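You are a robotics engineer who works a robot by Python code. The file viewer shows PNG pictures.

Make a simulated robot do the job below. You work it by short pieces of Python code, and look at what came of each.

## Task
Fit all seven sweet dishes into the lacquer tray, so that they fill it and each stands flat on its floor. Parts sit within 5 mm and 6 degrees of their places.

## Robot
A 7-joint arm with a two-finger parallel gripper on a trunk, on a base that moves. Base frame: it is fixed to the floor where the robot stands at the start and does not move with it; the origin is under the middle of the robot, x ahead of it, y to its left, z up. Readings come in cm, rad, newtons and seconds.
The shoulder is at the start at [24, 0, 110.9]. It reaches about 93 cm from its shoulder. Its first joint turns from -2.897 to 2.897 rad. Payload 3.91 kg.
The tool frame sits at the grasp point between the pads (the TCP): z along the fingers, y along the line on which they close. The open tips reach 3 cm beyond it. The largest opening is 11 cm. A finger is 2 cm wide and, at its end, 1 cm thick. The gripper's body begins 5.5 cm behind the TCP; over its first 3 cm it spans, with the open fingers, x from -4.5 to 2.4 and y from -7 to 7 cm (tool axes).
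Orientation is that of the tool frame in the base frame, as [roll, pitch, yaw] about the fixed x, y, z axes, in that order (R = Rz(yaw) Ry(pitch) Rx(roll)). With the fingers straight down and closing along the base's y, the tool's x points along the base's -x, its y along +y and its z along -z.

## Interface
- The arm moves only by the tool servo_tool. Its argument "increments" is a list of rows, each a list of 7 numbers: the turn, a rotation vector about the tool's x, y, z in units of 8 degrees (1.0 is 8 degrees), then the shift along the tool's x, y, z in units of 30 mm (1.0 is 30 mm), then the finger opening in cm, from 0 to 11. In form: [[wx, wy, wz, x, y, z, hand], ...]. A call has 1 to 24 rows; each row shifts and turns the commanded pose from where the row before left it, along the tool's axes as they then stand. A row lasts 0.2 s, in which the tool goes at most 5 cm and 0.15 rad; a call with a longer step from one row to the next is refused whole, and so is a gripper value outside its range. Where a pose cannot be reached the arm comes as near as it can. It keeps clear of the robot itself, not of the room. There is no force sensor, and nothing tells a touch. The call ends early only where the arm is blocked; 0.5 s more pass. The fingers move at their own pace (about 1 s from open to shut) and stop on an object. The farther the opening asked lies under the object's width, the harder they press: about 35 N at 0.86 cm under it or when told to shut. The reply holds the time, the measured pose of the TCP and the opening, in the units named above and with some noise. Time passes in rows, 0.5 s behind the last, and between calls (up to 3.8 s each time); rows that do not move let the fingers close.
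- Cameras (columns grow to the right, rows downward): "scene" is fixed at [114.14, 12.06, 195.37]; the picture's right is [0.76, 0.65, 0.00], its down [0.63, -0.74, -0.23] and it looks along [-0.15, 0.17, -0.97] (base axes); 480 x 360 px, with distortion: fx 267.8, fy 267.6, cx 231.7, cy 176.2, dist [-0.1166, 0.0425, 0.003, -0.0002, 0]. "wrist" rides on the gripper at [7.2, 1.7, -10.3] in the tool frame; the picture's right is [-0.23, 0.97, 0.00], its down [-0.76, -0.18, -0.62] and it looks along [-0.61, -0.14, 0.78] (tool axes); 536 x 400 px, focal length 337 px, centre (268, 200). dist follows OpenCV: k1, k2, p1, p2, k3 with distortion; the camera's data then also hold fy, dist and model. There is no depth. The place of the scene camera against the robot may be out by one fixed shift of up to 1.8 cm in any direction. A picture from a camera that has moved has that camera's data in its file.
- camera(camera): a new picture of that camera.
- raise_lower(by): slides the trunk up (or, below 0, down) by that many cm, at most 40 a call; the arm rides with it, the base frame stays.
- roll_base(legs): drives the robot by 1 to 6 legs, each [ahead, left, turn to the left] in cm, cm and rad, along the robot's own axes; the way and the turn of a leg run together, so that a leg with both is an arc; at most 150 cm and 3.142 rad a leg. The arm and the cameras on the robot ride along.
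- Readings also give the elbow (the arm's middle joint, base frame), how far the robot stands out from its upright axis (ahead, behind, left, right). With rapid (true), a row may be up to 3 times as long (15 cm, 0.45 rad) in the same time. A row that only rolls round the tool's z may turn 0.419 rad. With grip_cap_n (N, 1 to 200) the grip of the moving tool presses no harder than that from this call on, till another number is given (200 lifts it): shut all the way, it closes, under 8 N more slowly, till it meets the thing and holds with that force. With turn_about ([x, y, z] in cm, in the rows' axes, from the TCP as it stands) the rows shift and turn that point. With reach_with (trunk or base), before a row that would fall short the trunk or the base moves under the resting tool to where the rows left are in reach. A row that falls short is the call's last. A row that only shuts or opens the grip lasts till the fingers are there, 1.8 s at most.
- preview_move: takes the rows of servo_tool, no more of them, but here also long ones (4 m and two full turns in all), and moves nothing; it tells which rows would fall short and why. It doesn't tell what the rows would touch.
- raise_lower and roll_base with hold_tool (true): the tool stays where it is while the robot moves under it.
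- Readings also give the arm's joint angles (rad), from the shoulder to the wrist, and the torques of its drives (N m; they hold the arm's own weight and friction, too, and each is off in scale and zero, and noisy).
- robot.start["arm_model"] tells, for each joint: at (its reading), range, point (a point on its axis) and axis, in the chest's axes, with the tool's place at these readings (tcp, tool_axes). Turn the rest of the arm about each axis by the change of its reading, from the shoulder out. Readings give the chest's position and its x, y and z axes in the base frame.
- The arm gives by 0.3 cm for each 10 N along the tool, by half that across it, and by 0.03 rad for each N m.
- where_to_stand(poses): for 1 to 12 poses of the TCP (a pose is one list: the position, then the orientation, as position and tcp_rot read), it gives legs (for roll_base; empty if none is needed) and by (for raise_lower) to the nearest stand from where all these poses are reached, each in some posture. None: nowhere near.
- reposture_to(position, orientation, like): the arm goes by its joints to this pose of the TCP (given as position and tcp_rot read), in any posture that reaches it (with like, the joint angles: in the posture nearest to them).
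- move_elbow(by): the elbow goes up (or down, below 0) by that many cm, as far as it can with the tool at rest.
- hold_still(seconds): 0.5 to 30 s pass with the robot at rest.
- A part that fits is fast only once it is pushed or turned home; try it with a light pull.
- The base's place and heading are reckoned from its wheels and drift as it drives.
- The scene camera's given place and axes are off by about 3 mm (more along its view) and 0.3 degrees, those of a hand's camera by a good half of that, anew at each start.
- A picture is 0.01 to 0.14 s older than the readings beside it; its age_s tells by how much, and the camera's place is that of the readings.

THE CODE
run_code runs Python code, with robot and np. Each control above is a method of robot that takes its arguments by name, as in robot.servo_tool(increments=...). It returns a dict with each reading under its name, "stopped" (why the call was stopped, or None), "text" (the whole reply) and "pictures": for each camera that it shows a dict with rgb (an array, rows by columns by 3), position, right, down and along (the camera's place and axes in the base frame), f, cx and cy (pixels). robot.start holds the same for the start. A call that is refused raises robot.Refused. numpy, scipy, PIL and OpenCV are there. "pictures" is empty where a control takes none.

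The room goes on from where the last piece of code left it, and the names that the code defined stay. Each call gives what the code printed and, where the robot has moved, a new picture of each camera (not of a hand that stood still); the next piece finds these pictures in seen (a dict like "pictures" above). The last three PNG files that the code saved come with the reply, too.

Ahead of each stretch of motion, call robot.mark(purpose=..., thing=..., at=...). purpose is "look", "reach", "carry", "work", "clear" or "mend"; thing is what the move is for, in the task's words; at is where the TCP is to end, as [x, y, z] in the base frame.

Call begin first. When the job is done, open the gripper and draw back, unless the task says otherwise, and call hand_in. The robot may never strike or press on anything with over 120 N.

Request:
begin()

```text
The code runs in /workdir/runs/start0.
time_s: 0.0
position: [46.3, 48.85, 109.41]
tcp_rot: [3.141, 0.001, -3.141]
finger_gap: 11.02
joint angles: [-1.888, 1.676, 1.183, 1.524, -1.663, -1.96, 0.326]
joint torques: [-1.06, 22.29, -7.58, 0.09, 0.03, 0.23, -0.01]
elbow: [16.15, 34.67, 115.69]
trunk travel left (down, up): [-62.4, 5.9]
robot x, y, heading: [0.17, -0.12, -0.001]
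stands out: [50.9, 34.0, 55.9, 34.0]
chest position: [14.03, -0.04, 110.93]
chest axes: [[1.0, 0.0, 0.0], [0.0, 1.0, 0.0], [0.0, 0.0, 1.0]]
at 0 s; pictures: scene, wrist
```

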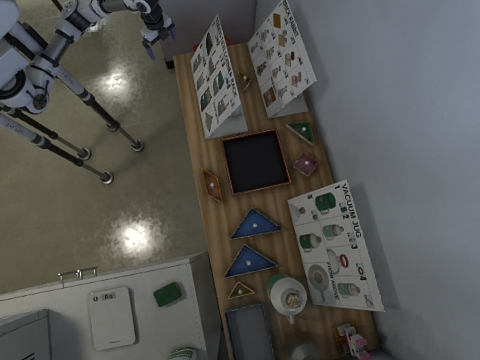

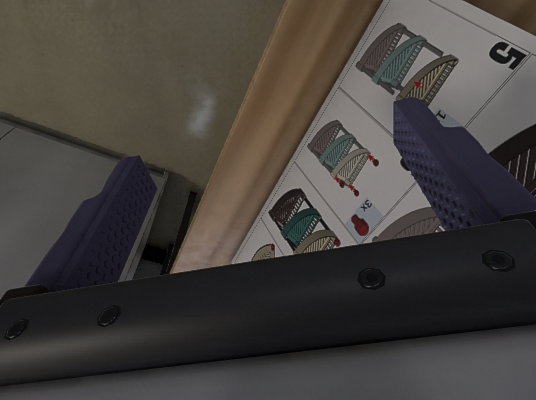

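```python
import cv2, json
from PIL import Image
s=robot.start
for k,v in s.items():
    if k!='pictures': print(k, v)
for k,p in s['pictures'].items():
    print(k,{a:b for a,b in p.items() if a!='rgb'})
im=s['pictures']['scene']['rgb']
Image.fromarray(im).resize((1440,1080),Image.BICUBIC).save('scene_big.png')
Image.fromarray(im[90:330,170:370]).resize((1000,1200),Image.BICUBIC).save('scene_crop.png')
```

```text
stopped None
text time_s: 0.0
position: [46.3, 48.85, 109.41]
tcp_rot: [3.141, 0.001, -3.141]
finger_gap: 11.02
joint angles: [-1.888, 1.676, 1.183, 1.524, -1.663, -1.96, 0.326]
joint torques: [-1.06, 22.29, -7.58, 0.09, 0.03, 0.23, -0.01]
elbow: [16.15, 34.67, 115.69]
trunk travel left (down, up): [-62.4, 5.9]
robot x, y, heading: [0.17, -0.12, -0.001]
stands out: [50.9, 34.0, 55.9, 34.0]
chest position: [14.03, -0.04, 110.93]
chest axes: [[1.0, 0.0, 0.0], [0.0, 1.0, 0.0], [0.0, 0.0, 1.0]]
time_s 0.0
position [46.3, 48.85, 109.41]
tcp_rot [3.141, 0.001, -3.141]
finger_gap 11.02
joint angles [-1.888, 1.676, 1.183, 1.524, -1.663, -1.96, 0.326]
joint torques [-1.06, 22.29, -7.58, 0.09, 0.03, 0.23, -0.01]
elbow [16.15, 34.67, 115.69]
trunk travel left (down, up) [-62.4, 5.9]
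robot x, y, heading [0.17, -0.12, -0.001]
stands out [50.9, 34.0, 55.9, 34.0]
chest position [14.03, -0.04, 110.93]
chest axes [[1.0, 0.0, 0.0], [0.0, 1.0, 0.0], [0.0, 0.0, 1.0]]
arm_model {'at': [-1.8888, 1.67517, 1.18421, 1.52315, -1.66417, -1.96, 0.32655], 'range': [[-2.86234, 2.86234], [-1.15192, 2.16421], [-2.56563, 2.56563], [0.03491, 2.56563], [-2.86234, 2.86234], [-2.00713, 2.00713], [-3.00197, 3.00197]], 'point': [[10.0, 0.0, 10.0], [10.0, 0.0, 0.0], [6.64, 10.2, 1.12], [1.95, 34.9, 5.07], [10.8, 41.61, 9.75], [32.25, 48.88, 19.04], [32.25, 48.88, 12.04]], 'axis': [[0.0, 0.0, -1.0], [0.9499, 0.3127, 0.0], [-0.311, 0.9447, 0.1042], [0.328, 0.2095, -0.9211], [0.8762, 0.297, 0.3796], [0.321, -0.9471, 0.0001], [0.0002, 0.0, -1.0]], 'slides': [False, False, False, False, False, False, False], 'tcp': [32.25, 48.88, -1.46], 'tool_axes': [[-1.0, -0.0002, -0.0002], [-0.0002, 1.0, 0.0], [0.0002, 0.0, -1.0]]}
scene {'position': array([114.14,  12.06, 195.37]), 'right': array([0.7606, 0.6492, 0.    ]), 'down': array([ 0.6321, -0.7405, -0.2282]), 'along': array([-0.1482,  0.1736, -0.9736]), 'f': 267.8, 'cx': 231.7, 'cy': 176.2, 'fy': 267.6, 'dist': array([-0.1166,  0.0425,  0.003 , -0.0002,  0.    ]), 'model': 'radial', 'age_s': 0.024}
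wrist {'position': array([ 38.83,  50.5 , 119.67]), 'right': array([2.271e-01, 9.739e-01, 8.000e-04]), 'down': array([ 0.7618, -0.1782,  0.6228]), 'along': array([ 0.6067, -0.1408, -0.7824]), 'f': 337.1, 'cx': 268.0, 'cy': 200.0, 'age_s': 0.045}
at 0 s; pictures: scene_big.png, scene_crop.png
```

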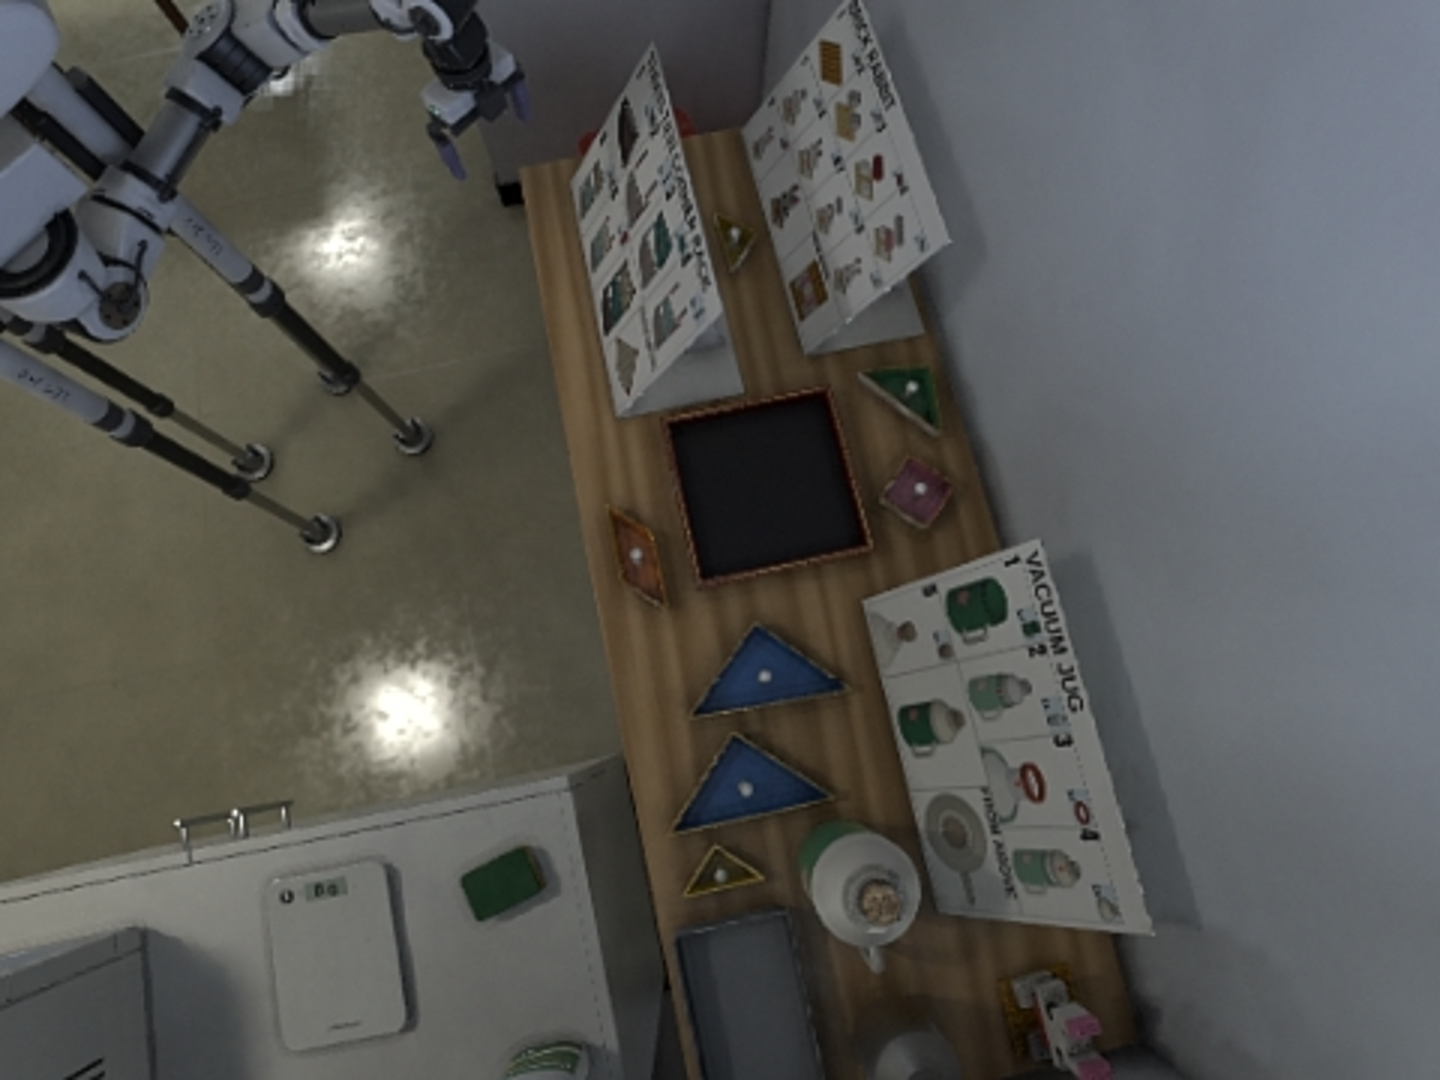

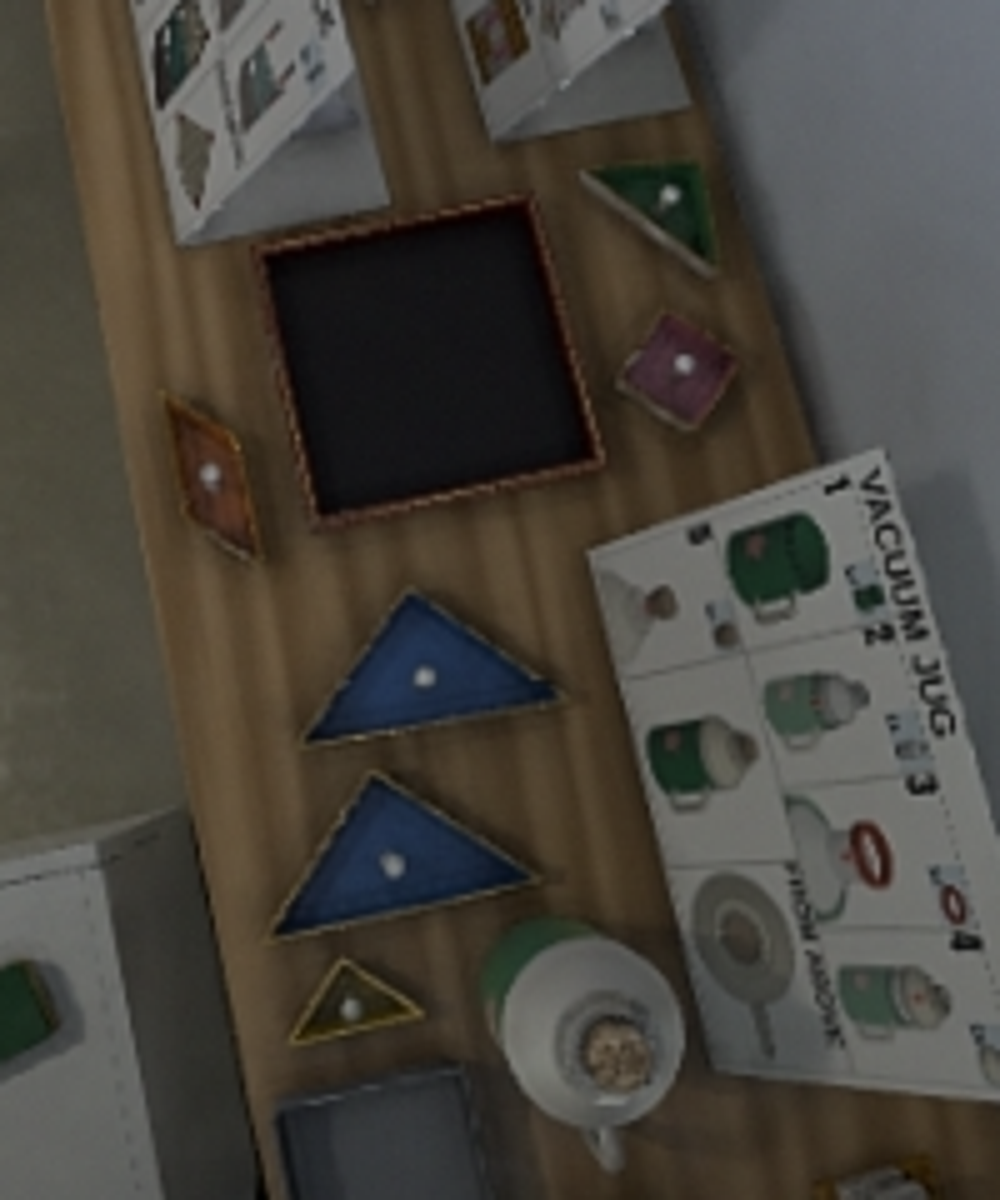

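```python
from scipy.spatial.transform import Rotation as Rot
def grab(cam,n=1):
    ims=[];P=[]
    for i in range(n):
        r=robot.camera(camera=cam); p=r['pictures'][cam]; ims.append(p['rgb'].astype(np.float32)); P.append(p)
    q=dict(P[-1]); q['rgb']=np.mean(ims,0)
    for k in ['position','right','down','along']:
        q[k]=np.mean([np.array(p[k],float) for p in P],0)
    q['r']={k:v for k,v in r.items() if k!='pictures'}
    return q
def ray(p,uv):
    uv=np.atleast_2d(np.array(uv,float))
    K=np.array([[p['f'],0,p['cx']],[0,p.get('fy',p['f']),p['cy']],[0,0,1]])
    d=np.array(p.get('dist',np.zeros(5)),float)
    n=cv2.undistortPointsIter(uv.reshape(-1,1,2),K,d,None,None,(3,50,1e-9)).reshape(-1,2)
    return n[:,:1]*np.array(p['right'])+n[:,1:]*np.array(p['down'])+np.array(p['along'])
def onz(p,uv,z):
    d=ray(p,uv); o=np.array(p['position'],float)
    return o+d*((z-o[2])/d[:,2:3])
def proj(p,X):
    X=np.atleast_2d(np.array(X,float))-np.array(p['position'],float)
    M=np.array([p['right'],p['down'],p['along']],float)
    c=X@np.linalg.inv(M)
    x=c[:,0]/c[:,2]; y=c[:,1]/c[:,2]
    k1,k2,p1,p2,k3=p.get('dist',np.zeros(5))
    r2=x*x+y*y; s=1+k1*r2+k2*r2**2+k3*r2**3
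    xd=x*s+2*p1*x*y+p2*(r2+2*x*x); yd=y*s+p1*(r2+2*y*y)+2*p2*x*y
    return np.c_[p['f']*xd+p['cx'],p.get('fy',p['f'])*yd+p['cy']]
def tri(obs):
    A=np.zeros((3,3));b=np.zeros(3)
    for p,uv in obs:
        d=ray(p,uv)[0]; d/=np.linalg.norm(d); M=np.eye(3)-np.outer(d,d)
        A+=M; b+=M@np.array(p['position'],float)
    X=np.linalg.solve(A,b)
    return X,[np.round(proj(p,X)[0]-np.array(uv),1) for p,uv in obs]
def crop(p,x0,y0,x1,y1,s,name,gain=1.0,gam=1.0):
    im=np.clip(255*(np.clip(p['rgb'][y0:y1,x0:x1]*gain,0,255)/255.)**gam,0,255).astype(np.uint8)
    im=cv2.resize(im,None,fx=s,fy=s,interpolation=cv2.INTER_CUBIC)
    Image.fromarray(im).save(name)
S0=grab('scene',12); W0=grab('wrist',4)
print(S0['r']['text'])
crop(S0,190,110,330,220,9,'a.png',1.3,0.8)
crop(S0,210,195,330,315,9,'b.png',1.3,0.8)
crop(S0,160,0,330,145,7,'c.png',1.3,0.8)
```

```text
taken
at 0 s; pictures: a.png, b.png, c.png
```

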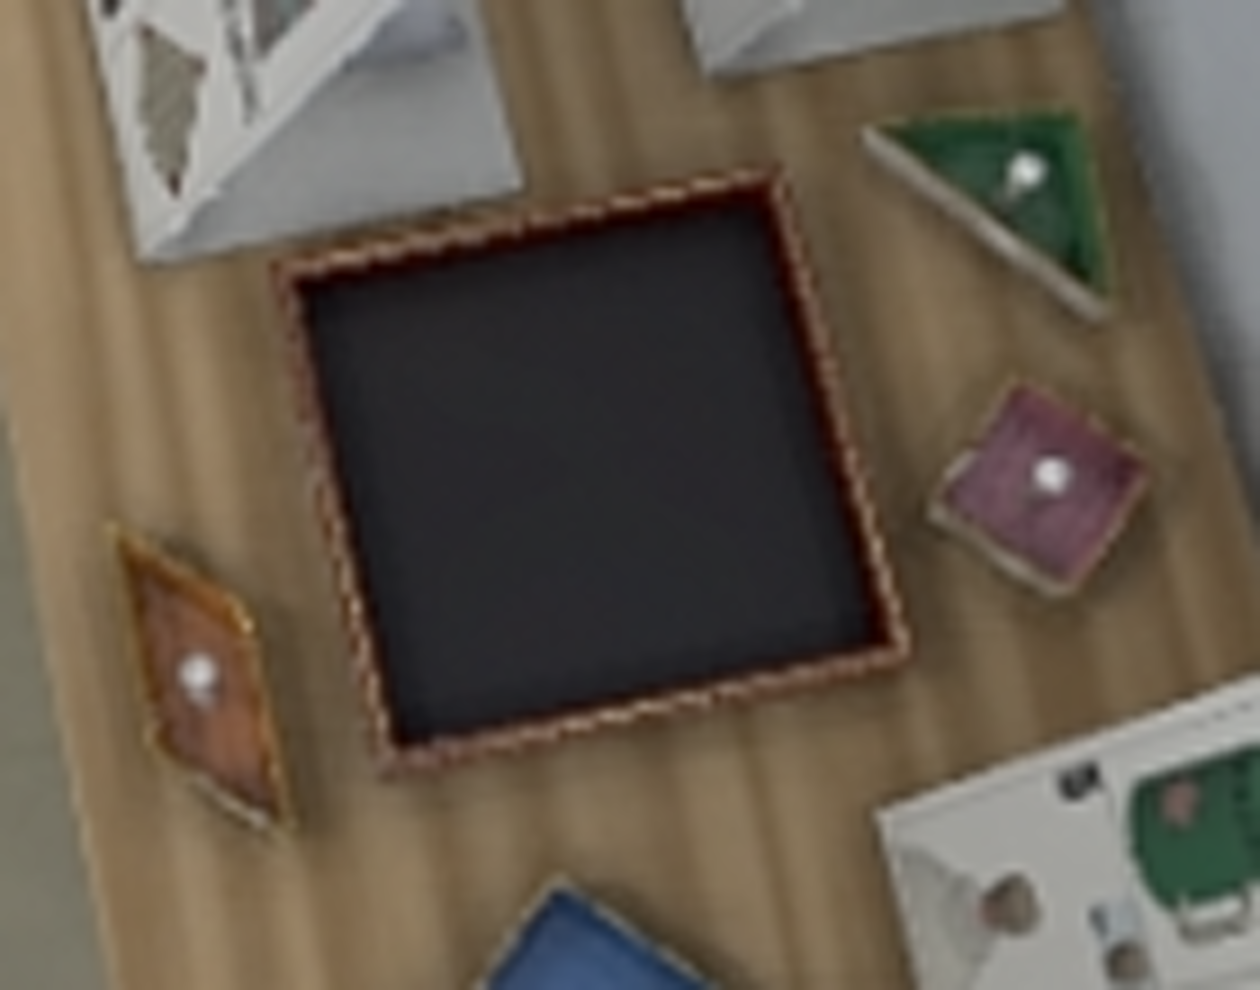

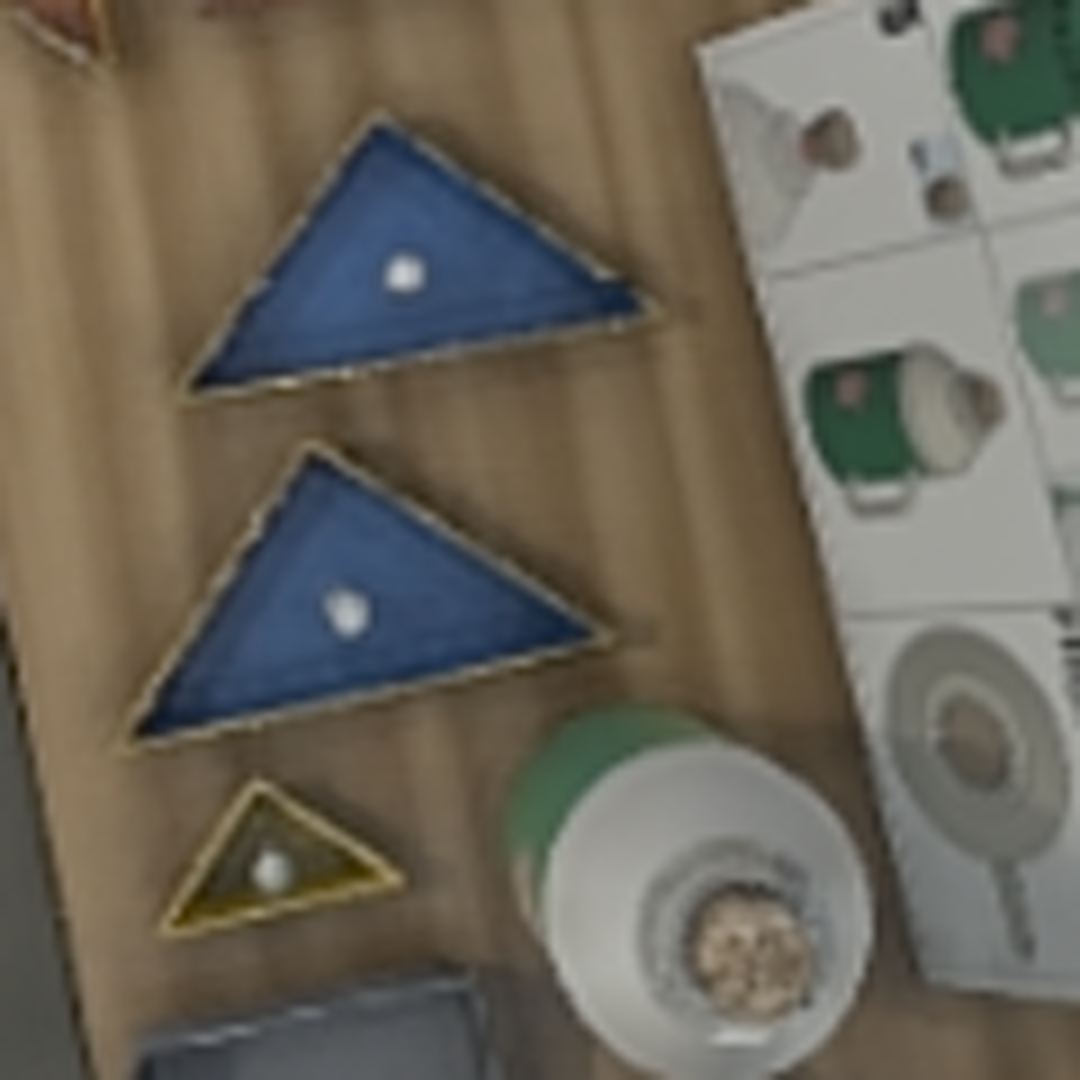

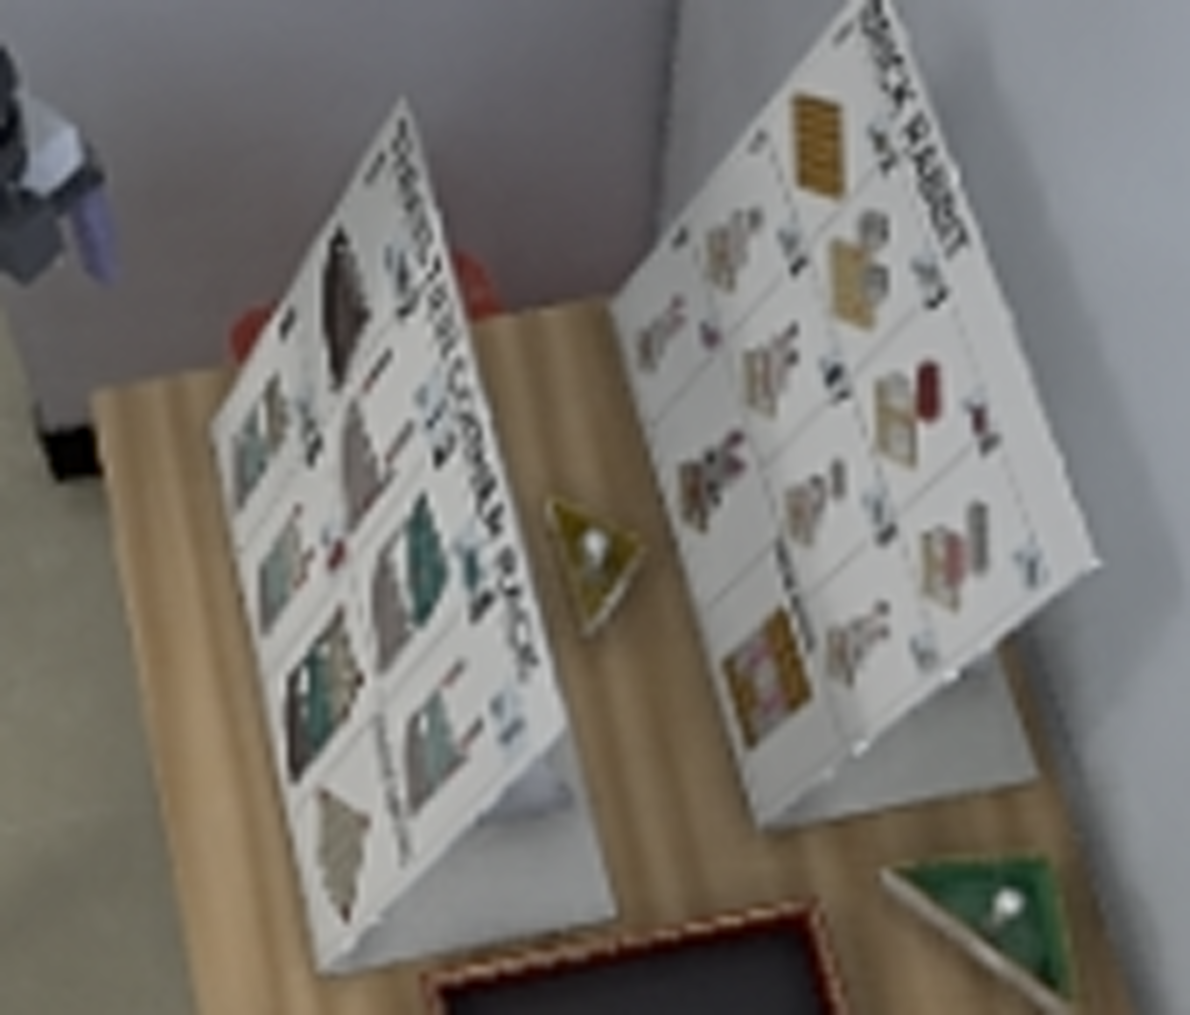

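```python
crop(W0,0,0,536,400,2,'a.png',1.3,0.8)
# table edge & sign bottom edge as plane intersections
for z in [70,75,80,85,90]:
    a=onz(S0,[[173.5,56.5],[190,150],[207.5,250]],z)
    b=onz(W0,[[286,0],[172,271]],z)
    d=a[2]-a[0]; d/=np.linalg.norm(d); n=np.array([-d[1],d[0],0])
    print(z,a.round(1).tolist(),b.round(1).tolist(),((b-a[0])@n).round(1), ((a[1]-a[0])@n).round(2))
```

```text
70 [[25.9, 65.5, 70.0], [70.7, 31.2, 70.0], [109.1, 1.0, 70.0]] [[46.0, 51.2, 70.0], [92.4, 15.8, 70.0]] [1.  1.4] 0.3
75 [[29.4, 63.4, 75.0], [72.5, 30.4, 75.0], [109.3, 1.5, 75.0]] [[45.3, 51.2, 75.0], [87.0, 19.3, 75.0]] [0.  0.4] 0.29
80 [[33.0, 61.3, 80.0], [74.2, 29.6, 80.0], [109.5, 1.9, 80.0]] [[44.6, 51.1, 80.0], [81.6, 22.8, 80.0]] [-0.9 -0.6] 0.27
85 [[36.5, 59.1, 85.0], [75.9, 28.9, 85.0], [109.7, 2.4, 85.0]] [[43.9, 51.0, 85.0], [76.2, 26.2, 85.0]] [-1.9 -1.6] 0.26
90 [[40.0, 57.0, 90.0], [77.6, 28.1, 90.0], [109.9, 2.8, 90.0]] [[43.1, 50.9, 90.0], [70.8, 29.7, 90.0]] [-2.9 -2.6] 0.25
at 0 s; pictures: a.png
```

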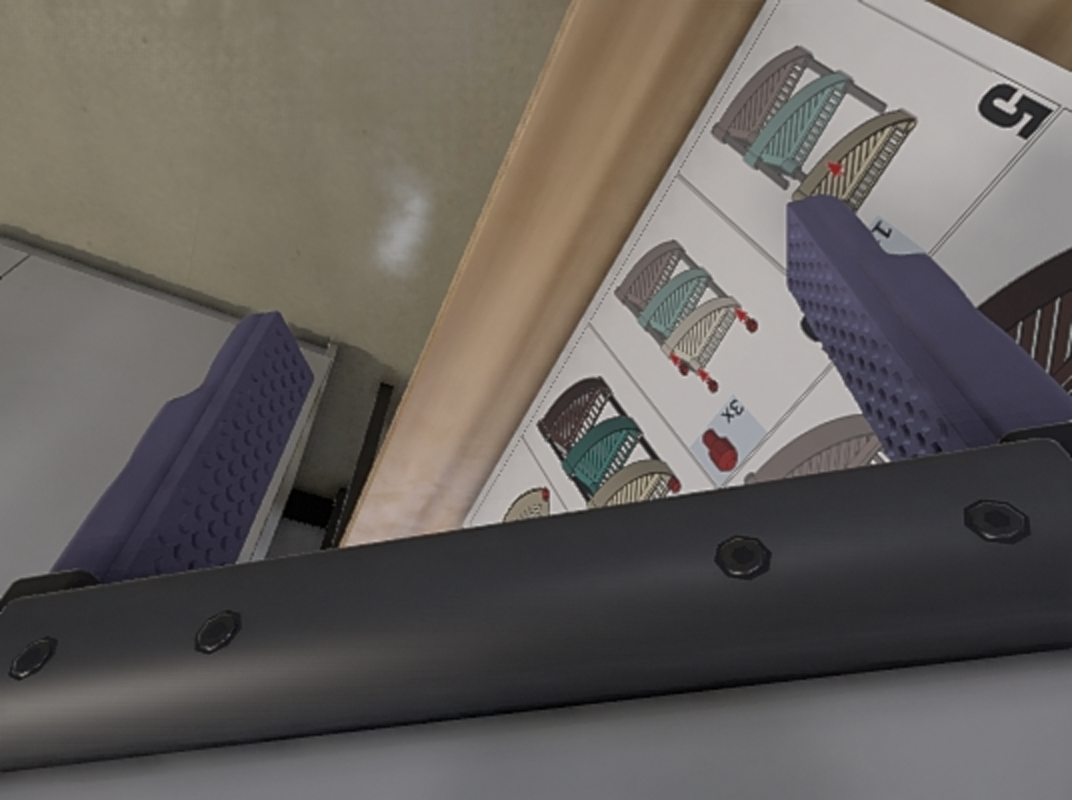

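```python
def ortho(p,z,x0,x1,y0,y1,s,name=None,gain=1.3,gam=0.8,grid=10):
    xs=np.arange(x0,x1,1/s); ys=np.arange(y1,y0,-1/s)
    X,Y=np.meshgrid(xs,ys)
    uv=proj(p,np.c_[X.ravel(),Y.ravel(),np.full(X.size,z)]).astype(np.float32)
    im=cv2.remap(p['rgb'].astype(np.float32),uv[:,0].reshape(X.shape),uv[:,1].reshape(X.shape),cv2.INTER_CUBIC)
    im=np.clip(255*(np.clip(im*gain,0,255)/255.)**gam,0,255).astype(np.uint8).copy()
    if grid:
        for x in range(int(np.ceil(x0/grid)*grid),int(x1),grid):
            u=int((x-x0)*s); cv2.line(im,(u,0),(u,12),(255,255,0),1); cv2.putText(im,str(x),(u+2,22),0,0.45,(255,255,0),1)
            for y in range(int(np.ceil(y0/grid)*grid),int(y1),grid):
                v=int((y1-y)*s); cv2.drawMarker(im,(u,v),(255,255,0),0,7,1)
        for y in range(int(np.ceil(y0/grid)*grid),int(y1),grid):
            v=int((y1-y)*s); cv2.putText(im,str(y),(2,v),0,0.45,(255,255,0),1)
    if name: Image.fromarray(im).save(name)
    return im
ortho(S0,76,-30,180,-50,110,6,'a.png')
ZT=76
def sp(x0,y0,s,u,v): return [x0+(u+0.5)/s-0.5,y0+(v+0.5)/s-0.5]
C=lambda u,v: sp(160,0,7,u,v)
print('sign1 base',onz(S0,[C(213,428),C(318,972),C(615,912)],ZT).round(1))
print('sign2 base',onz(S0,[C(610,305),C(760,828),C(1036,776)],ZT).round(1))
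for z in [95,100,105,110]:
    print(z,'sign1 top',onz(S0,[C(403,95),C(566,725)],z).round(1).tolist(),'sign2 top',onz(S0,[C(872,-15),C(1098,565)],z).round(1).tolist())
print('yel',onz(S0,[C(595,543)],ZT+4))
```

```text
sign1 base [[38.8 66.6 76. ]
 [74.3 39.2 76. ]
 [86.9 55.6 76. ]]
sign2 base [[ 54.3  94.6  76. ]
 [ 90.5  67.1  76. ]
 [102.8  83.2  76. ]]
95 sign1 top [[41.9, 86.0, 95.0], [81.3, 56.1, 95.0]] sign2 top [[59.9, 115.1, 95.0], [99.0, 86.4, 95.0]]
100 sign1 top [[45.5, 82.3, 100.0], [83.0, 53.9, 100.0]] sign2 top [[62.6, 109.9, 100.0], [99.8, 82.7, 100.0]]
105 sign1 top [[49.1, 78.7, 105.0], [84.6, 51.7, 105.0]] sign2 top [[65.3, 104.8, 105.0], [100.5, 79.0, 105.0]]
110 sign1 top [[52.7, 75.0, 110.0], [86.2, 49.5, 110.0]] sign2 top [[68.0, 99.7, 110.0], [101.3, 75.3, 110.0]]
yel [[68.69650266 75.10382998 80.        ]]
at 0 s; pictures: a.png
```

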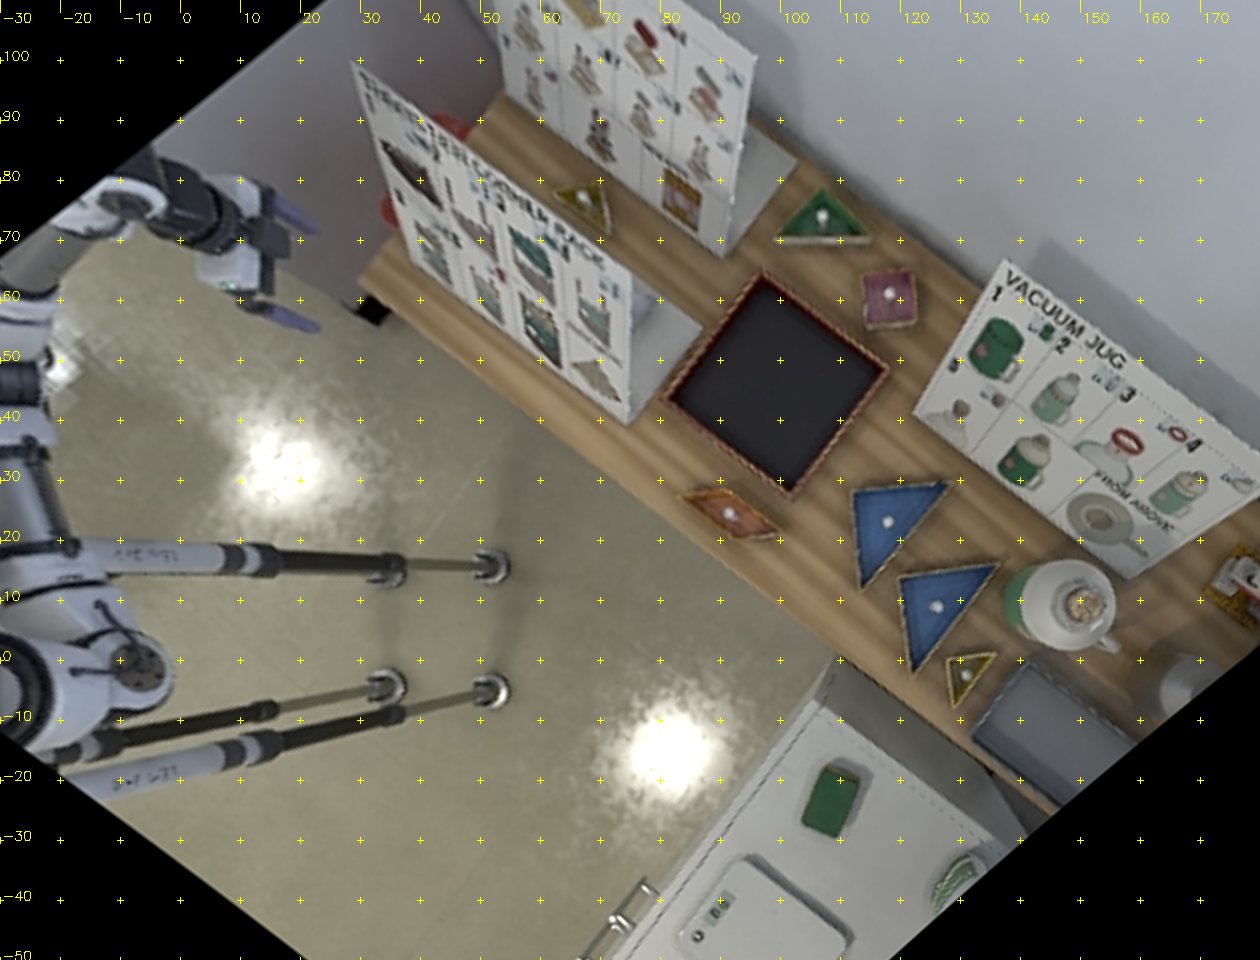

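```python
A_=lambda u,v: sp(190,110,9,u,v)
B_=lambda u,v: sp(210,195,9,u,v)
e=onz(S0,[[173.5,56.5],[207.5,250]],ZT); d=e[1]-e[0]; TH=np.arctan2(d[1],d[0]); print('table dir',np.degrees(TH))
U=np.array([np.cos(TH),np.sin(TH),0]); V=np.array([-np.sin(TH),np.cos(TH),0])
def T(X): X=np.atleast_2d(X); return np.c_[X@U,X@V,X[:,2]]
def Bs(t): t=np.array(t,float); return t[0]*U+t[1]*V+np.array([0,0,t[2]])
px={'tray':[A_(283,274),A_(777,177),A_(902,647),A_(390,762)],
'green':[A_(865,125),A_(1083,112),A_(1112,305)],
'pink':[A_(1020,378),A_(1152,463),A_(1068,588),A_(935,503)],
'orange':[A_(110,525),A_(243,608),A_(290,825),A_(152,740)],
'blue1':[B_(380,113),B_(660,308),B_(178,398)],
'blue2':[B_(312,440),B_(615,635),B_(120,748)],
'yelN':[B_(258,780),B_(405,882),B_(162,935)],
'yelF':[C(548,495),C(645,545),C(587,628)]}
kn={'green':A_(1026,170),'pink':A_(1050,473),'orange':A_(198,673),'blue1':B_(404,273),'blue2':B_(347,613),'yelN':B_(270,872),'yelF':C(595,543)}
for k,v in px.items():
    P=T(onz(S0,v,ZT+2.5)); E=np.roll(P,-1,0)-P
    print(k,P[:,:2].round(1).tolist(),'len',np.linalg.norm(E,axis=1).round(1),'ang',np.degrees(np.arctan2(E[:,1],E[:,0])).round(1),'cen',P.mean(0).round(1))
    if k in kn: print('   knob',[T(onz(S0,[kn[k]],ZT+h))[0].round(1).tolist() for h in (4,6)])
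print('edge',T(e).round(1))
print('sign1',T(onz(S0,[C(213,428),C(318,972),C(615,912)],ZT)).round(1).tolist(),T(onz(S0,[C(403,95),C(566,725)],104.5)).round(1).tolist())
print('sign2',T(onz(S0,[C(610,305),C(760,828),C(1036,776)],ZT)).round(1).tolist(),T(onz(S0,[C(872,-15),C(1098,565)],104.5)).round(1).tolist())
F=lambda u,v: sp(0,0,3,u,v)
print('sign3',T(onz(S0,[F(865,602),F(938,910)],ZT)).round(1).tolist(),T(onz(S0,[F(1040,540),F(1153,932)],104.5)).round(1).tolist())
print('table back',T(onz(S0,[F(930,340),F(1000,535),F(1135,1030)],ZT)).round(1).tolist())
for z in (85,90,95): print('counter',z,T(onz(S0,[F(570,778),F(0,888),F(620,1070)],z)).round(1).tolist())
print('counter floor',T(onz(S0,[F(622,755)],0)).round(1).tolist())
print('cabinet floor',T(onz(S0,[F(500,205),F(520,205)],0)).round(1).tolist())
print('feet',onz(S0,[F(412,437),F(322,533),F(255,462),F(340,378)],3).round(1).tolist())
for z in (76,90,100,105): print('jug',z,T(onz(S0,[F(865,888),F(880,902)],z)).round(1).tolist())
print('tcp',T(np.array([46.3,48.85,109.4])))
```

```text
table dir -37.808082394469515
tray [[38.0, 83.7], [37.9, 110.1], [63.6, 110.1], [64.1, 83.9]] len [26.4 25.7 26.2 26. ] ang [  90.3    0.   -89.  -179.5] cen [50.9 96.9 78.5]
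green [[35.9, 115.4], [37.4, 127.1], [48.2, 125.6]] len [11.8 10.9 16. ] ang [  82.7   -8.2 -140.5] cen [ 40.5 122.7  78.5]
   knob [[40.6, 122.6, 80.0], [41.3, 121.9, 82.0]]
pink [[51.1, 119.7], [56.9, 125.2], [62.4, 119.1], [56.7, 113.6]] len [8.  8.2 7.9 8.2] ang [  43.7  -48.  -135.7  132.6] cen [ 56.8 119.4  78.5]
   knob [[56.7, 119.3, 80.0], [57.2, 118.7, 82.0]]
orange [[49.4, 72.6], [55.0, 78.3], [66.1, 78.5], [60.6, 72.7]] len [ 8.  11.1  8.  11.2] ang [  45.9    0.9 -133.3 -179.6] cen [57.8 75.5 78.5]
   knob [[58.1, 75.6, 80.0], [58.5, 75.6, 82.0]]
blue1 [[71.3, 90.8], [83.3, 102.0], [82.6, 78.5]] len [16.3 23.5 16.7] ang [ 43.  -91.5 132.5] cen [79.1 90.4 78.5]
   knob [[79.1, 90.1, 80.0], [79.2, 90.0, 82.0]]
blue2 [[85.8, 84.3], [97.6, 96.3], [97.8, 72.6]] len [16.8 23.7 16.7] ang [ 45.6 -89.5 135.6] cen [93.7 84.4 78.5]
   knob [[93.8, 84.2, 80.0], [93.6, 84.1, 82.0]]
yelN [[100.5, 78.6], [106.3, 84.3], [106.3, 72.9]] len [ 8.2 11.4  8.2] ang [ 44.2 -90.  135.6] cen [104.4  78.6  78.5]
   knob [[104.3, 78.3, 80.0], [103.9, 78.3, 82.0]]
yelF [[2.6, 99.3], [8.1, 105.2], [14.0, 99.7]] len [ 8.1  8.  11.3] ang [  47.1  -43.5 -178.1] cen [  8.2 101.4  78.5]
   knob [[8.2, 101.4, 80.0], [9.5, 101.1, 82.0]]
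edge [[-14.8  68.2  76. ]
 [ 85.4  68.2  76. ]]
sign1 [[-10.2, 76.4, 76.0], [34.7, 76.5, 76.0], [34.5, 97.2, 76.0]] [[-9.9, 92.3, 104.5], [34.9, 92.8, 104.5]]
sign2 [[-15.1, 108.0, 76.0], [30.4, 108.5, 76.0], [30.2, 128.8, 76.0]] [[-13.2, 123.1, 104.5], [30.7, 124.3, 104.5]]
sign3 [[71.5, 107.8, 76.0], [116.3, 107.5, 76.0]] [[71.4, 123.4, 104.5], [116.2, 123.6, 104.5]]
table back [[31.7, 129.4, 76.0], [65.7, 131.1, 76.0], [138.5, 131.0, 76.0]]
counter 85 [[87.3, 61.4, 85.0], [87.1, -18.7, 85.0], [124.2, 61.1, 85.0]]
counter 90 [[87.1, 62.3, 90.0], [86.9, -14.3, 90.0], [122.4, 61.9, 90.0]]
counter 95 [[86.9, 63.1, 95.0], [86.7, -9.8, 95.0], [120.5, 62.7, 95.0]]
counter floor [[87.9, 60.6, -0.0]]
cabinet floor [[-66.6, 53.4, 0.0], [-65.2, 59.1, 0.0]]
feet [[13.4, 17.6, 3.0], [13.7, -15.3, 3.0], [-14.2, -14.2, 3.0], [-13.8, 16.6, 3.0]]
jug 76 [[111.1, 98.0, 76.0], [113.4, 99.6, 76.0]]
jug 90 [[107.8, 95.8, 90.0], [109.8, 97.3, 90.0]]
jug 100 [[105.4, 94.3, 100.0], [107.3, 95.6, 100.0]]
jug 105 [[104.2, 93.5, 105.0], [106.0, 94.8, 105.0]]
tcp [[  6.63421941  66.97760546 109.4       ]]
at 0 s; pictures: none, as the robot has not moved
```

```python
AM=robot.start['arm_model']
Q0=np.array(AM['at']); PT=np.array(AM['point']); AX=np.array(AM['axis']); AX/=np.linalg.norm(AX,axis=1)[:,None]; RG=np.array(AM['range'])
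R0=np.array(AM['tool_axes']).T; P0=np.array(AM['tcp'])
def fk(q,chest=(np.zeros(3),np.eye(3))):
    R=chest[1].copy(); t=np.array(chest[0],float); pts=[]; axs=[]
    for i in range(7):
        pts.append(R@PT[i]+t); axs.append(R@AX[i])
        Ri=Rot.from_rotvec(AX[i]*(q[i]-Q0[i])).as_matrix()
        t=t+R@(PT[i]-Ri@PT[i]); R=R@Ri
    return R@P0+t,R@R0,np.array(pts),np.array(axs)
def chest_of(r): return (np.array(r['chest position']),np.array(r['chest axes']).T)
p,R,pts,axs=fk(robot.start['joint angles'],chest_of(robot.start))
print(p,pts.round(1))
pz,Rz_,ptz,axz=fk(np.zeros(7)); print('zero',pz.round(1),ptz.round(1),axz.round(2),Rz_.round(2))
s=7;x0,y0=0,0
im=np.clip(255*(np.clip(S0['rgb'][0:130,0:200]*1.4,0,255)/255.)**0.7,0,255).astype(np.uint8); im=cv2.resize(im,None,fx=s,fy=s,interpolation=cv2.INTER_CUBIC)
def dr(X,c):
    uv=(proj(S0,X)+0.5-[x0,y0])*s
    for a in uv: cv2.circle(im,tuple(int(b) for b in a),3,c,-1)
dr(pts,(255,0,0)); dr([p],(0,255,0)); dr([p+R@np.array(a) for a in [[0,5.5,3],[0,-5.5,3],[7.2,1.7,-10.3],[-4.5,7,-5.5],[-4.5,-7,-5.5],[2.4,7,-5.5],[2.4,-7,-5.5]]],(255,255,0))
Image.fromarray(im).save('a.png')
print('px per cm at wrist',s*np.linalg.norm(proj(S0,[pts[4]+[0,0,0]])-proj(S0,[pts[4]+np.array([0.6,0.8,0])])))
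for uv in [C(662,260),C(680,10)]:
    d=T(ray(S0,uv))[0]; o=T(S0['position'])[0]; print('corner',o+d*((-66-o[0])/d[0]))
```

```text
[ 46.32919591  48.82012815 109.54510919] [[ 24.   -0.  120.9]
 [ 24.   -0.  110.9]
 [ 20.7  10.2 112.1]
 [ 16.   34.9 116. ]
 [ 24.9  41.5 120.7]
 [ 46.3  48.8 130. ]
 [ 46.3  48.8 123. ]]
zero [ 10.    0.  -92.5] [[ 10.    0.   10. ]
 [ 10.    0.    0. ]
 [ 10.    0.  -10.8]
 [ 13.5   0.  -36. ]
 [ 10.    0.  -47.5]
 [ 10.    0.  -72. ]
 [ 10.    0.  -79. ]] [[ 0.  0. -1.]
 [ 0. -1.  0.]
 [ 0.  0. -1.]
 [ 0. -1.  0.]
 [ 0. -0. -1.]
 [ 0. -1.  0.]
 [ 0.  0. -1.]] [[-1. -0.  0.]
 [-0.  1.  0.]
 [-0.  0. -1.]]
px per cm at wrist 19.238362798343996
corner [-66.         128.6215968   20.02473756]
corner [-66.         127.68218635  54.66106465]
at 0 s; pictures: a.png
```

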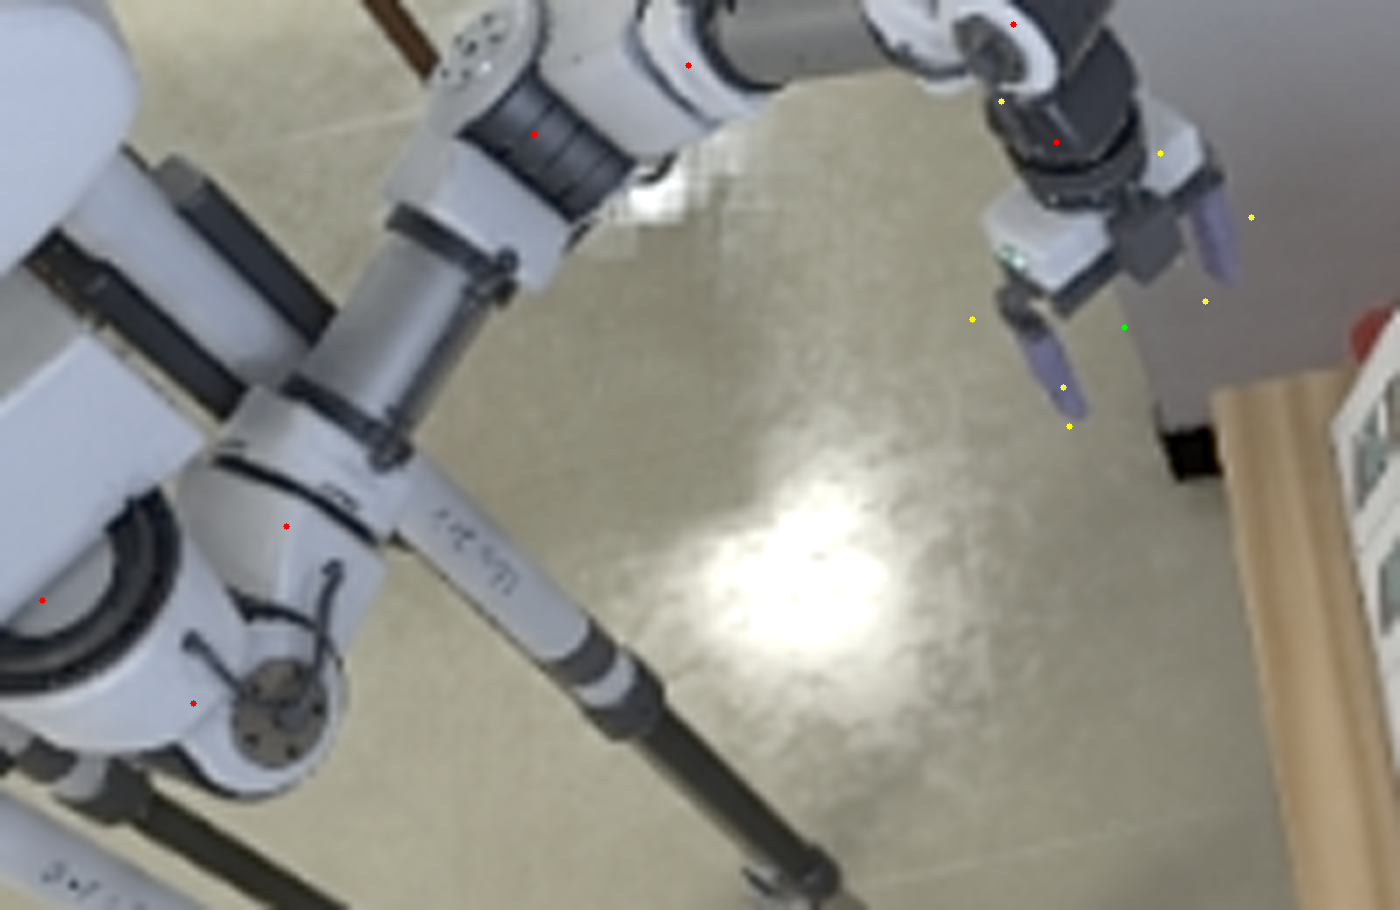

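```python
from scipy.optimize import least_squares
def Rtool(phi,tilt=0.0):
    # phi: direction of tool +x (camera side), in table axes, deg; tilt: about tool y
    a=np.radians(phi)+TH; x=np.array([np.cos(a),np.sin(a),0]); z=np.array([0,0,-1.]); y=np.cross(z,x)
    return np.c_[x,y,z]@Rot.from_rotvec([0,np.radians(tilt),0]).as_matrix()
def ik(p,R,chest,q0,q3=None):
    def f(q):
        pp,RR,_,_=fk(q,chest)
        e=[*(pp-p),*(30*Rot.from_matrix(RR@R.T).as_rotvec())]
        if q3 is not None: e.append(3*(q[2]-q3))
        return np.r_[e,0.02*(q-q0)]
    r=least_squares(f,np.clip(q0,RG[:,0]+1e-3,RG[:,1]-1e-3),bounds=(RG[:,0],RG[:,1]))
    return r.x,np.linalg.norm(f(r.x)[:6])
def quad(a,b,c,d,n=30):
    a,b,c,d=map(np.array,(a,b,c,d)); s,t=np.meshgrid(np.linspace(0,1,n),np.linspace(0,1,n)); s=s.reshape(-1,1);t=t.reshape(-1,1)
    return (1-t)*((1-s)*a+s*b)+t*((1-s)*d+s*c)
def toB(P): P=np.atleast_2d(P); return P[:,:1]*U+P[:,1:2]*V+P[:,2:3]*np.array([0,0,1])
OBS={'s1':quad([-10,76.4,76],[34.9,76.4,76],[34.9,92.7,104.5],[-10,92.7,104.5],45),
's2':quad([-15,108,76],[30.5,108,76],[30.5,124,104.5],[-15,124,104.5],45),
's3':quad([71.4,107.6,76],[116.3,107.6,76],[116.3,123.5,104.5],[71.4,123.5,104.5],45),
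'wall':quad([0,130,76],[80,130,76],[80,130,130],[0,130,130],60),
'jug':np.array([[107+r*np.cos(a),95.3+r*np.sin(a),z] for a in np.linspace(0,6.28,40) for z,r in [(78,8),(82,8),(86,8),(90,8),(94,8),(98,7.5),(102,5),(107,3)]])}
def segd(P,a,b):
    d=b-a; t=np.clip((P-a)@d/(d@d),0,1); return np.linalg.norm(P-a-t[:,None]*d,axis=1)
def boxd(P,lo,hi): return np.linalg.norm(np.maximum(0,np.maximum(np.array(lo)-P,P-np.array(hi))),axis=1)
def clear(q,chest,off=np.zeros(3)):
    p,R,pts,axs=fk(q,chest); out={}
    for k,P in OBS.items():
        P=toB(P)+off; L=(P-p)@R
        d={'upper':segd(P,pts[1],pts[3]).min()-5,'elbow':segd(P,pts[3]-2*axs[3],pts[3]+2*axs[3]).min()-5.5,'j5':segd(P,pts[3],pts[4]+3*axs[4]).min()-5,
           'fore':segd(P,pts[4],pts[5]).min()-3.6,'wrist':segd(P,pts[5]-2*axs[5],pts[5]+2*axs[5]).min()-4.2,'hand':segd(P,pts[5],p-11*R[:,2]).min()-4.2,
           'body':boxd(L,[-4.5,-7,-11],[2.6,7,-5.5]).min(),'cam':np.linalg.norm(L-[7.2,1.7,-10.3],axis=1).min()-3,'fing':boxd(L,[-1,-3.5,-5.5],[1,3.5,3]).min()}
        kk=min(d,key=d.get); out[k]=(kk,round(d[kk],1))
    return {k:v for k,v in out.items() if v[1]<6}
def chest_at(u,v,z,hd=90):
    a=np.radians(hd)+TH; Rb=Rot.from_rotvec([0,0,a]).as_matrix()
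    return (Bs([u,v,z])+Rb@np.array([13.86,0,0]),Rb)
qg=np.array([-0.5,1.6,2.0,1.0,-0.8,-1.2,0.3])
for st in [(48,31,116.5),(40,31,116.5),(48,31,111)]:
    ch=chest_at(*st); print('stand',st)
    for nm,t,phis in [('yelF',[8.2,101.4,82],[(270,0),(0,0),(90,0),(90,-10),(90,10)]),('green',[40.5,122.7,82],[(270,0)]),('yelN',[104.4,78.6,82],[(180,0),(270,0)])]:
        for phi,tl in phis:
            for q3 in (1.8,2.4):
                best=min([ik(Bs(t),Rtool(phi,tl),ch,np.r_[qg[:6],q7],q3) for q7 in (-2,0,2)],key=lambda a:a[1])
                print(nm,phi,tl,best[0].round(2),round(best[1],2),clear(best[0],ch))
```

```text
stand (48, 31, 116.5)
yelF 270 0 [-1.32  1.46  1.8   1.23 -1.54 -1.32  0.07] 0.0 {'s1': ('fore', np.float64(-3.1))}
yelF 270 0 [-1.12  1.81  2.4   1.23 -2.18 -0.93  0.2 ] 0.0 {'s1': ('fore', np.float64(0.1))}
yelF 0 0 [-1.32  1.46  1.8   1.23 -1.54 -1.32 -1.5 ] 0.0 {'s1': ('fore', np.float64(-3.1)), 's2': ('fing', np.float64(4.2))}
yelF 0 0 [-1.12  1.81  2.4   1.23 -2.18 -0.93 -1.37] 0.0 {'s1': ('fore', np.float64(0.1)), 's2': ('fing', np.float64(4.2))}
yelF 90 0 [-1.33  1.26  1.52  1.21 -1.27 -1.51 -3.  ] 0.63 {'s1': ('fore', np.float64(-3.1)), 's2': ('cam', np.float64(4.3))}
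yelF 90 0 [-1.12  1.81  2.4   1.23 -2.18 -0.93 -2.94] 0.0 {'s1': ('fore', np.float64(0.1)), 's2': ('cam', np.float64(4.5))}
yelF 90 -10 [-1.2   1.44  1.79  1.05 -1.55 -1.49 -3.  ] 0.37 {'s1': ('fore', np.float64(-2.7)), 's2': ('cam', np.float64(2.2))}
yelF 90 -10 [-1.03  1.75  2.4   1.07 -2.17 -1.16 -2.92] 0.0 {'s1': ('fore', np.float64(1.4)), 's2': ('cam', np.float64(2.3))}
yelF 90 10 [-1.44  1.16  1.45  1.35 -1.18 -1.42 -3.  ] 0.52 {'s1': ('fore', np.float64(-3.4)), 's2': ('fing', np.float64(5.9))}
yelF 90 10 [-1.2   1.85  2.4   1.37 -2.18 -0.71 -2.95] 0.0 {'s1': ('fore', np.float64(-2.0))}
green 270 0 [-0.48  1.44  1.8   0.74 -1.65 -1.32 -0.27] 0.0 {'s1': ('j5', np.float64(0.4)), 's2': ('body', np.float64(3.7)), 'wall': ('wrist', np.float64(2.6))}
green 270 0 [-0.36  1.64  2.4   0.74 -2.29 -1.11 -0.17] 0.0 {'s1': ('j5', np.float64(5.7)), 's2': ('body', np.float64(3.7)), 'wall': ('wrist', np.float64(2.8))}
yelN 180 0 [ 0.56  1.46  1.8   1.24 -1.54 -1.32 -0.24] 0.0 {'jug': ('body', np.float64(1.7))}
yelN 180 0 [ 0.76  1.81  2.4   1.24 -2.18 -0.93 -0.11] 0.0 {'jug': ('body', np.float64(1.7))}
yelN 270 0 [ 0.56  1.46  1.8   1.24 -1.54 -1.32 -1.81] 0.0 {'jug': ('body', np.float64(4.2))}
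yelN 270 0 [ 0.76  1.81  2.4   1.24 -2.18 -0.93 -1.68] 0.0 {'jug': ('body', np.float64(4.2))}
stand (40, 31, 116.5)
yelF 270 0 [-1.34  1.45  1.8   1.47 -1.47 -1.33 -0.16] 0.0 {'s1': ('fore', np.float64(-3.1))}
yelF 270 0 [-1.09  1.89  2.4   1.47 -2.1  -0.84 -0.04] 0.0 {'s1': ('fore', np.float64(0.7))}
yelF 0 0 [-1.34  1.45  1.8   1.47 -1.47 -1.33 -1.73] 0.0 {'s1': ('fore', np.float64(-3.1)), 's2': ('fing', np.float64(4.2))}
yelF 0 0 [-1.09  1.89  2.4   1.47 -2.1  -0.84 -1.61] 0.0 {'s1': ('fore', np.float64(0.7)), 's2': ('fing', np.float64(4.2))}
yelF 90 0 [-1.34  1.45  1.8   1.47 -1.47 -1.33  2.98] 0.0 {'s1': ('fore', np.float64(-3.1)), 's2': ('cam', np.float64(4.5))}
yelF 90 0 [-1.19  1.78  2.21  1.49 -1.88 -0.97  3.  ] 0.36 {'s1': ('fore', np.float64(-0.4)), 's2': ('cam', np.float64(4.5))}
yelF 90 -10 [-1.23  1.47  1.82  1.35 -1.54 -1.47  3.  ] 0.44 {'s1': ('fore', np.float64(-2.5)), 's2': ('cam', np.float64(2.4))}
yelF 90 -10 [-1.16  1.66  2.09  1.36 -1.8  -1.26  3.  ] 0.84 {'s1': ('fore', np.float64(-0.1)), 's2': ('cam', np.float64(2.5))}
yelF 90 10 [-1.44  1.43  1.8   1.59 -1.39 -1.18  2.95] 0.0 {'s1': ('fore', np.float64(-3.2))}
yelF 90 10 [-1.19  1.89  2.35  1.6  -1.95 -0.66  3.  ] 0.08 {'s1': ('fore', np.float64(-1.8))}
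green 270 0 [-0.38  1.44  1.8   0.78 -1.64 -1.32 -0.41] 0.0 {'s1': ('elbow', np.float64(0.6)), 's2': ('body', np.float64(3.7)), 'wall': ('wrist', np.float64(2.3))}
green 270 0 [-0.26  1.65  2.4   0.78 -2.28 -1.1  -0.31] 0.0 {'s1': ('elbow', np.float64(5.9)), 's2': ('body', np.float64(3.7)), 'wall': ('wrist', np.float64(2.5))}
yelN 180 0 [ 0.87  1.44  1.8   0.7  -1.66 -1.32 -0.  ] 0.0 {'jug': ('body', np.float64(1.7))}
yelN 180 0 [ 0.98  1.63  2.4   0.7  -2.3  -1.12  0.09] 0.0 {'jug': ('body', np.float64(1.7))}
yelN 270 0 [ 0.87  1.44  1.8   0.7  -1.66 -1.32 -1.57] 0.0 {'jug': ('body', np.float64(4.2))}
yelN 270 0 [ 0.98  1.63  2.4   0.7  -2.3  -1.12 -1.48] 0.0 {'jug': ('body', np.float64(4.2))}
stand (48, 31, 111)
yelF 270 0 [-1.34  1.57  1.8   1.29 -1.63 -1.35  0.06] 0.0 {'s1': ('fore', np.float64(-3.3))}
yelF 270 0 [-1.13  1.93  2.4   1.29 -2.26 -0.97  0.22] 0.0 {'s1': ('fore', np.float64(-0.2))}
yelF 0 0 [-1.34  1.57  1.8   1.29 -1.63 -1.35 -1.51] 0.0 {'s1': ('fore', np.float64(-3.3)), 's2': ('fing', np.float64(4.2))}
yelF 0 0 [-1.13  1.93  2.4   1.29 -2.26 -0.97 -1.35] 0.0 {'s1': ('fore', np.float64(-0.2)), 's2': ('fing', np.float64(4.2))}
yelF 90 0 [-1.34  1.26  1.37  1.26 -1.22 -1.66 -3.  ] 0.75 {'s1': ('fore', np.float64(-3.1)), 's2': ('cam', np.float64(4.3))}
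yelF 90 0 [-1.13  1.93  2.4   1.29 -2.26 -0.97 -2.92] 0.0 {'s1': ('fore', np.float64(-0.2)), 's2': ('cam', np.float64(4.5))}
yelF 90 -10 [-1.19  1.63  1.93  1.1  -1.78 -1.45 -3.  ] 0.52 {'s1': ('fore', np.float64(-2.2)), 's2': ('cam', np.float64(2.2))}
yelF 90 -10 [-1.05  1.86  2.4   1.13 -2.24 -1.2  -2.91] 0.0 {'s1': ('fore', np.float64(0.9)), 's2': ('cam', np.float64(2.3))}
yelF 90 10 [-1.43  1.17  1.31  1.4  -1.15 -1.56 -3.  ] 0.64 {'s1': ('fore', np.float64(-3.3)), 's2': ('fing', np.float64(5.9))}
yelF 90 10 [-1.21  1.97  2.4   1.42 -2.28 -0.74 -2.91] 0.0 {'s1': ('fore', np.float64(-2.2))}
green 270 0 [-0.51  1.54  1.8   0.83 -1.7  -1.38 -0.3 ] 0.0 {'s1': ('j5', np.float64(-1.4)), 's2': ('body', np.float64(3.7)), 'wall': ('wrist', np.float64(2.5))}
green 270 0 [-0.39  1.75  2.4   0.83 -2.33 -1.15 -0.19] 0.0 {'s1': ('j5', np.float64(4.4)), 's2': ('body', np.float64(3.7)), 'wall': ('wrist', np.float64(2.7))}
yelN 180 0 [ 0.54  1.57  1.8   1.29 -1.63 -1.35 -0.25] 0.0 {'jug': ('body', np.float64(1.7))}
yelN 180 0 [ 0.75  1.93  2.4   1.29 -2.26 -0.97 -0.09] 0.0 {'jug': ('body', np.float64(1.7))}
yelN 270 0 [ 0.54  1.57  1.8   1.29 -1.63 -1.35 -1.82] 0.0 {'jug': ('body', np.float64(4.2))}
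yelN 270 0 [ 0.75  1.93  2.4   1.29 -2.26 -0.97 -1.66] 0.0 {'jug': ('body', np.float64(4.2))}
at 0 s; pictures: none, as the robot has not moved
```

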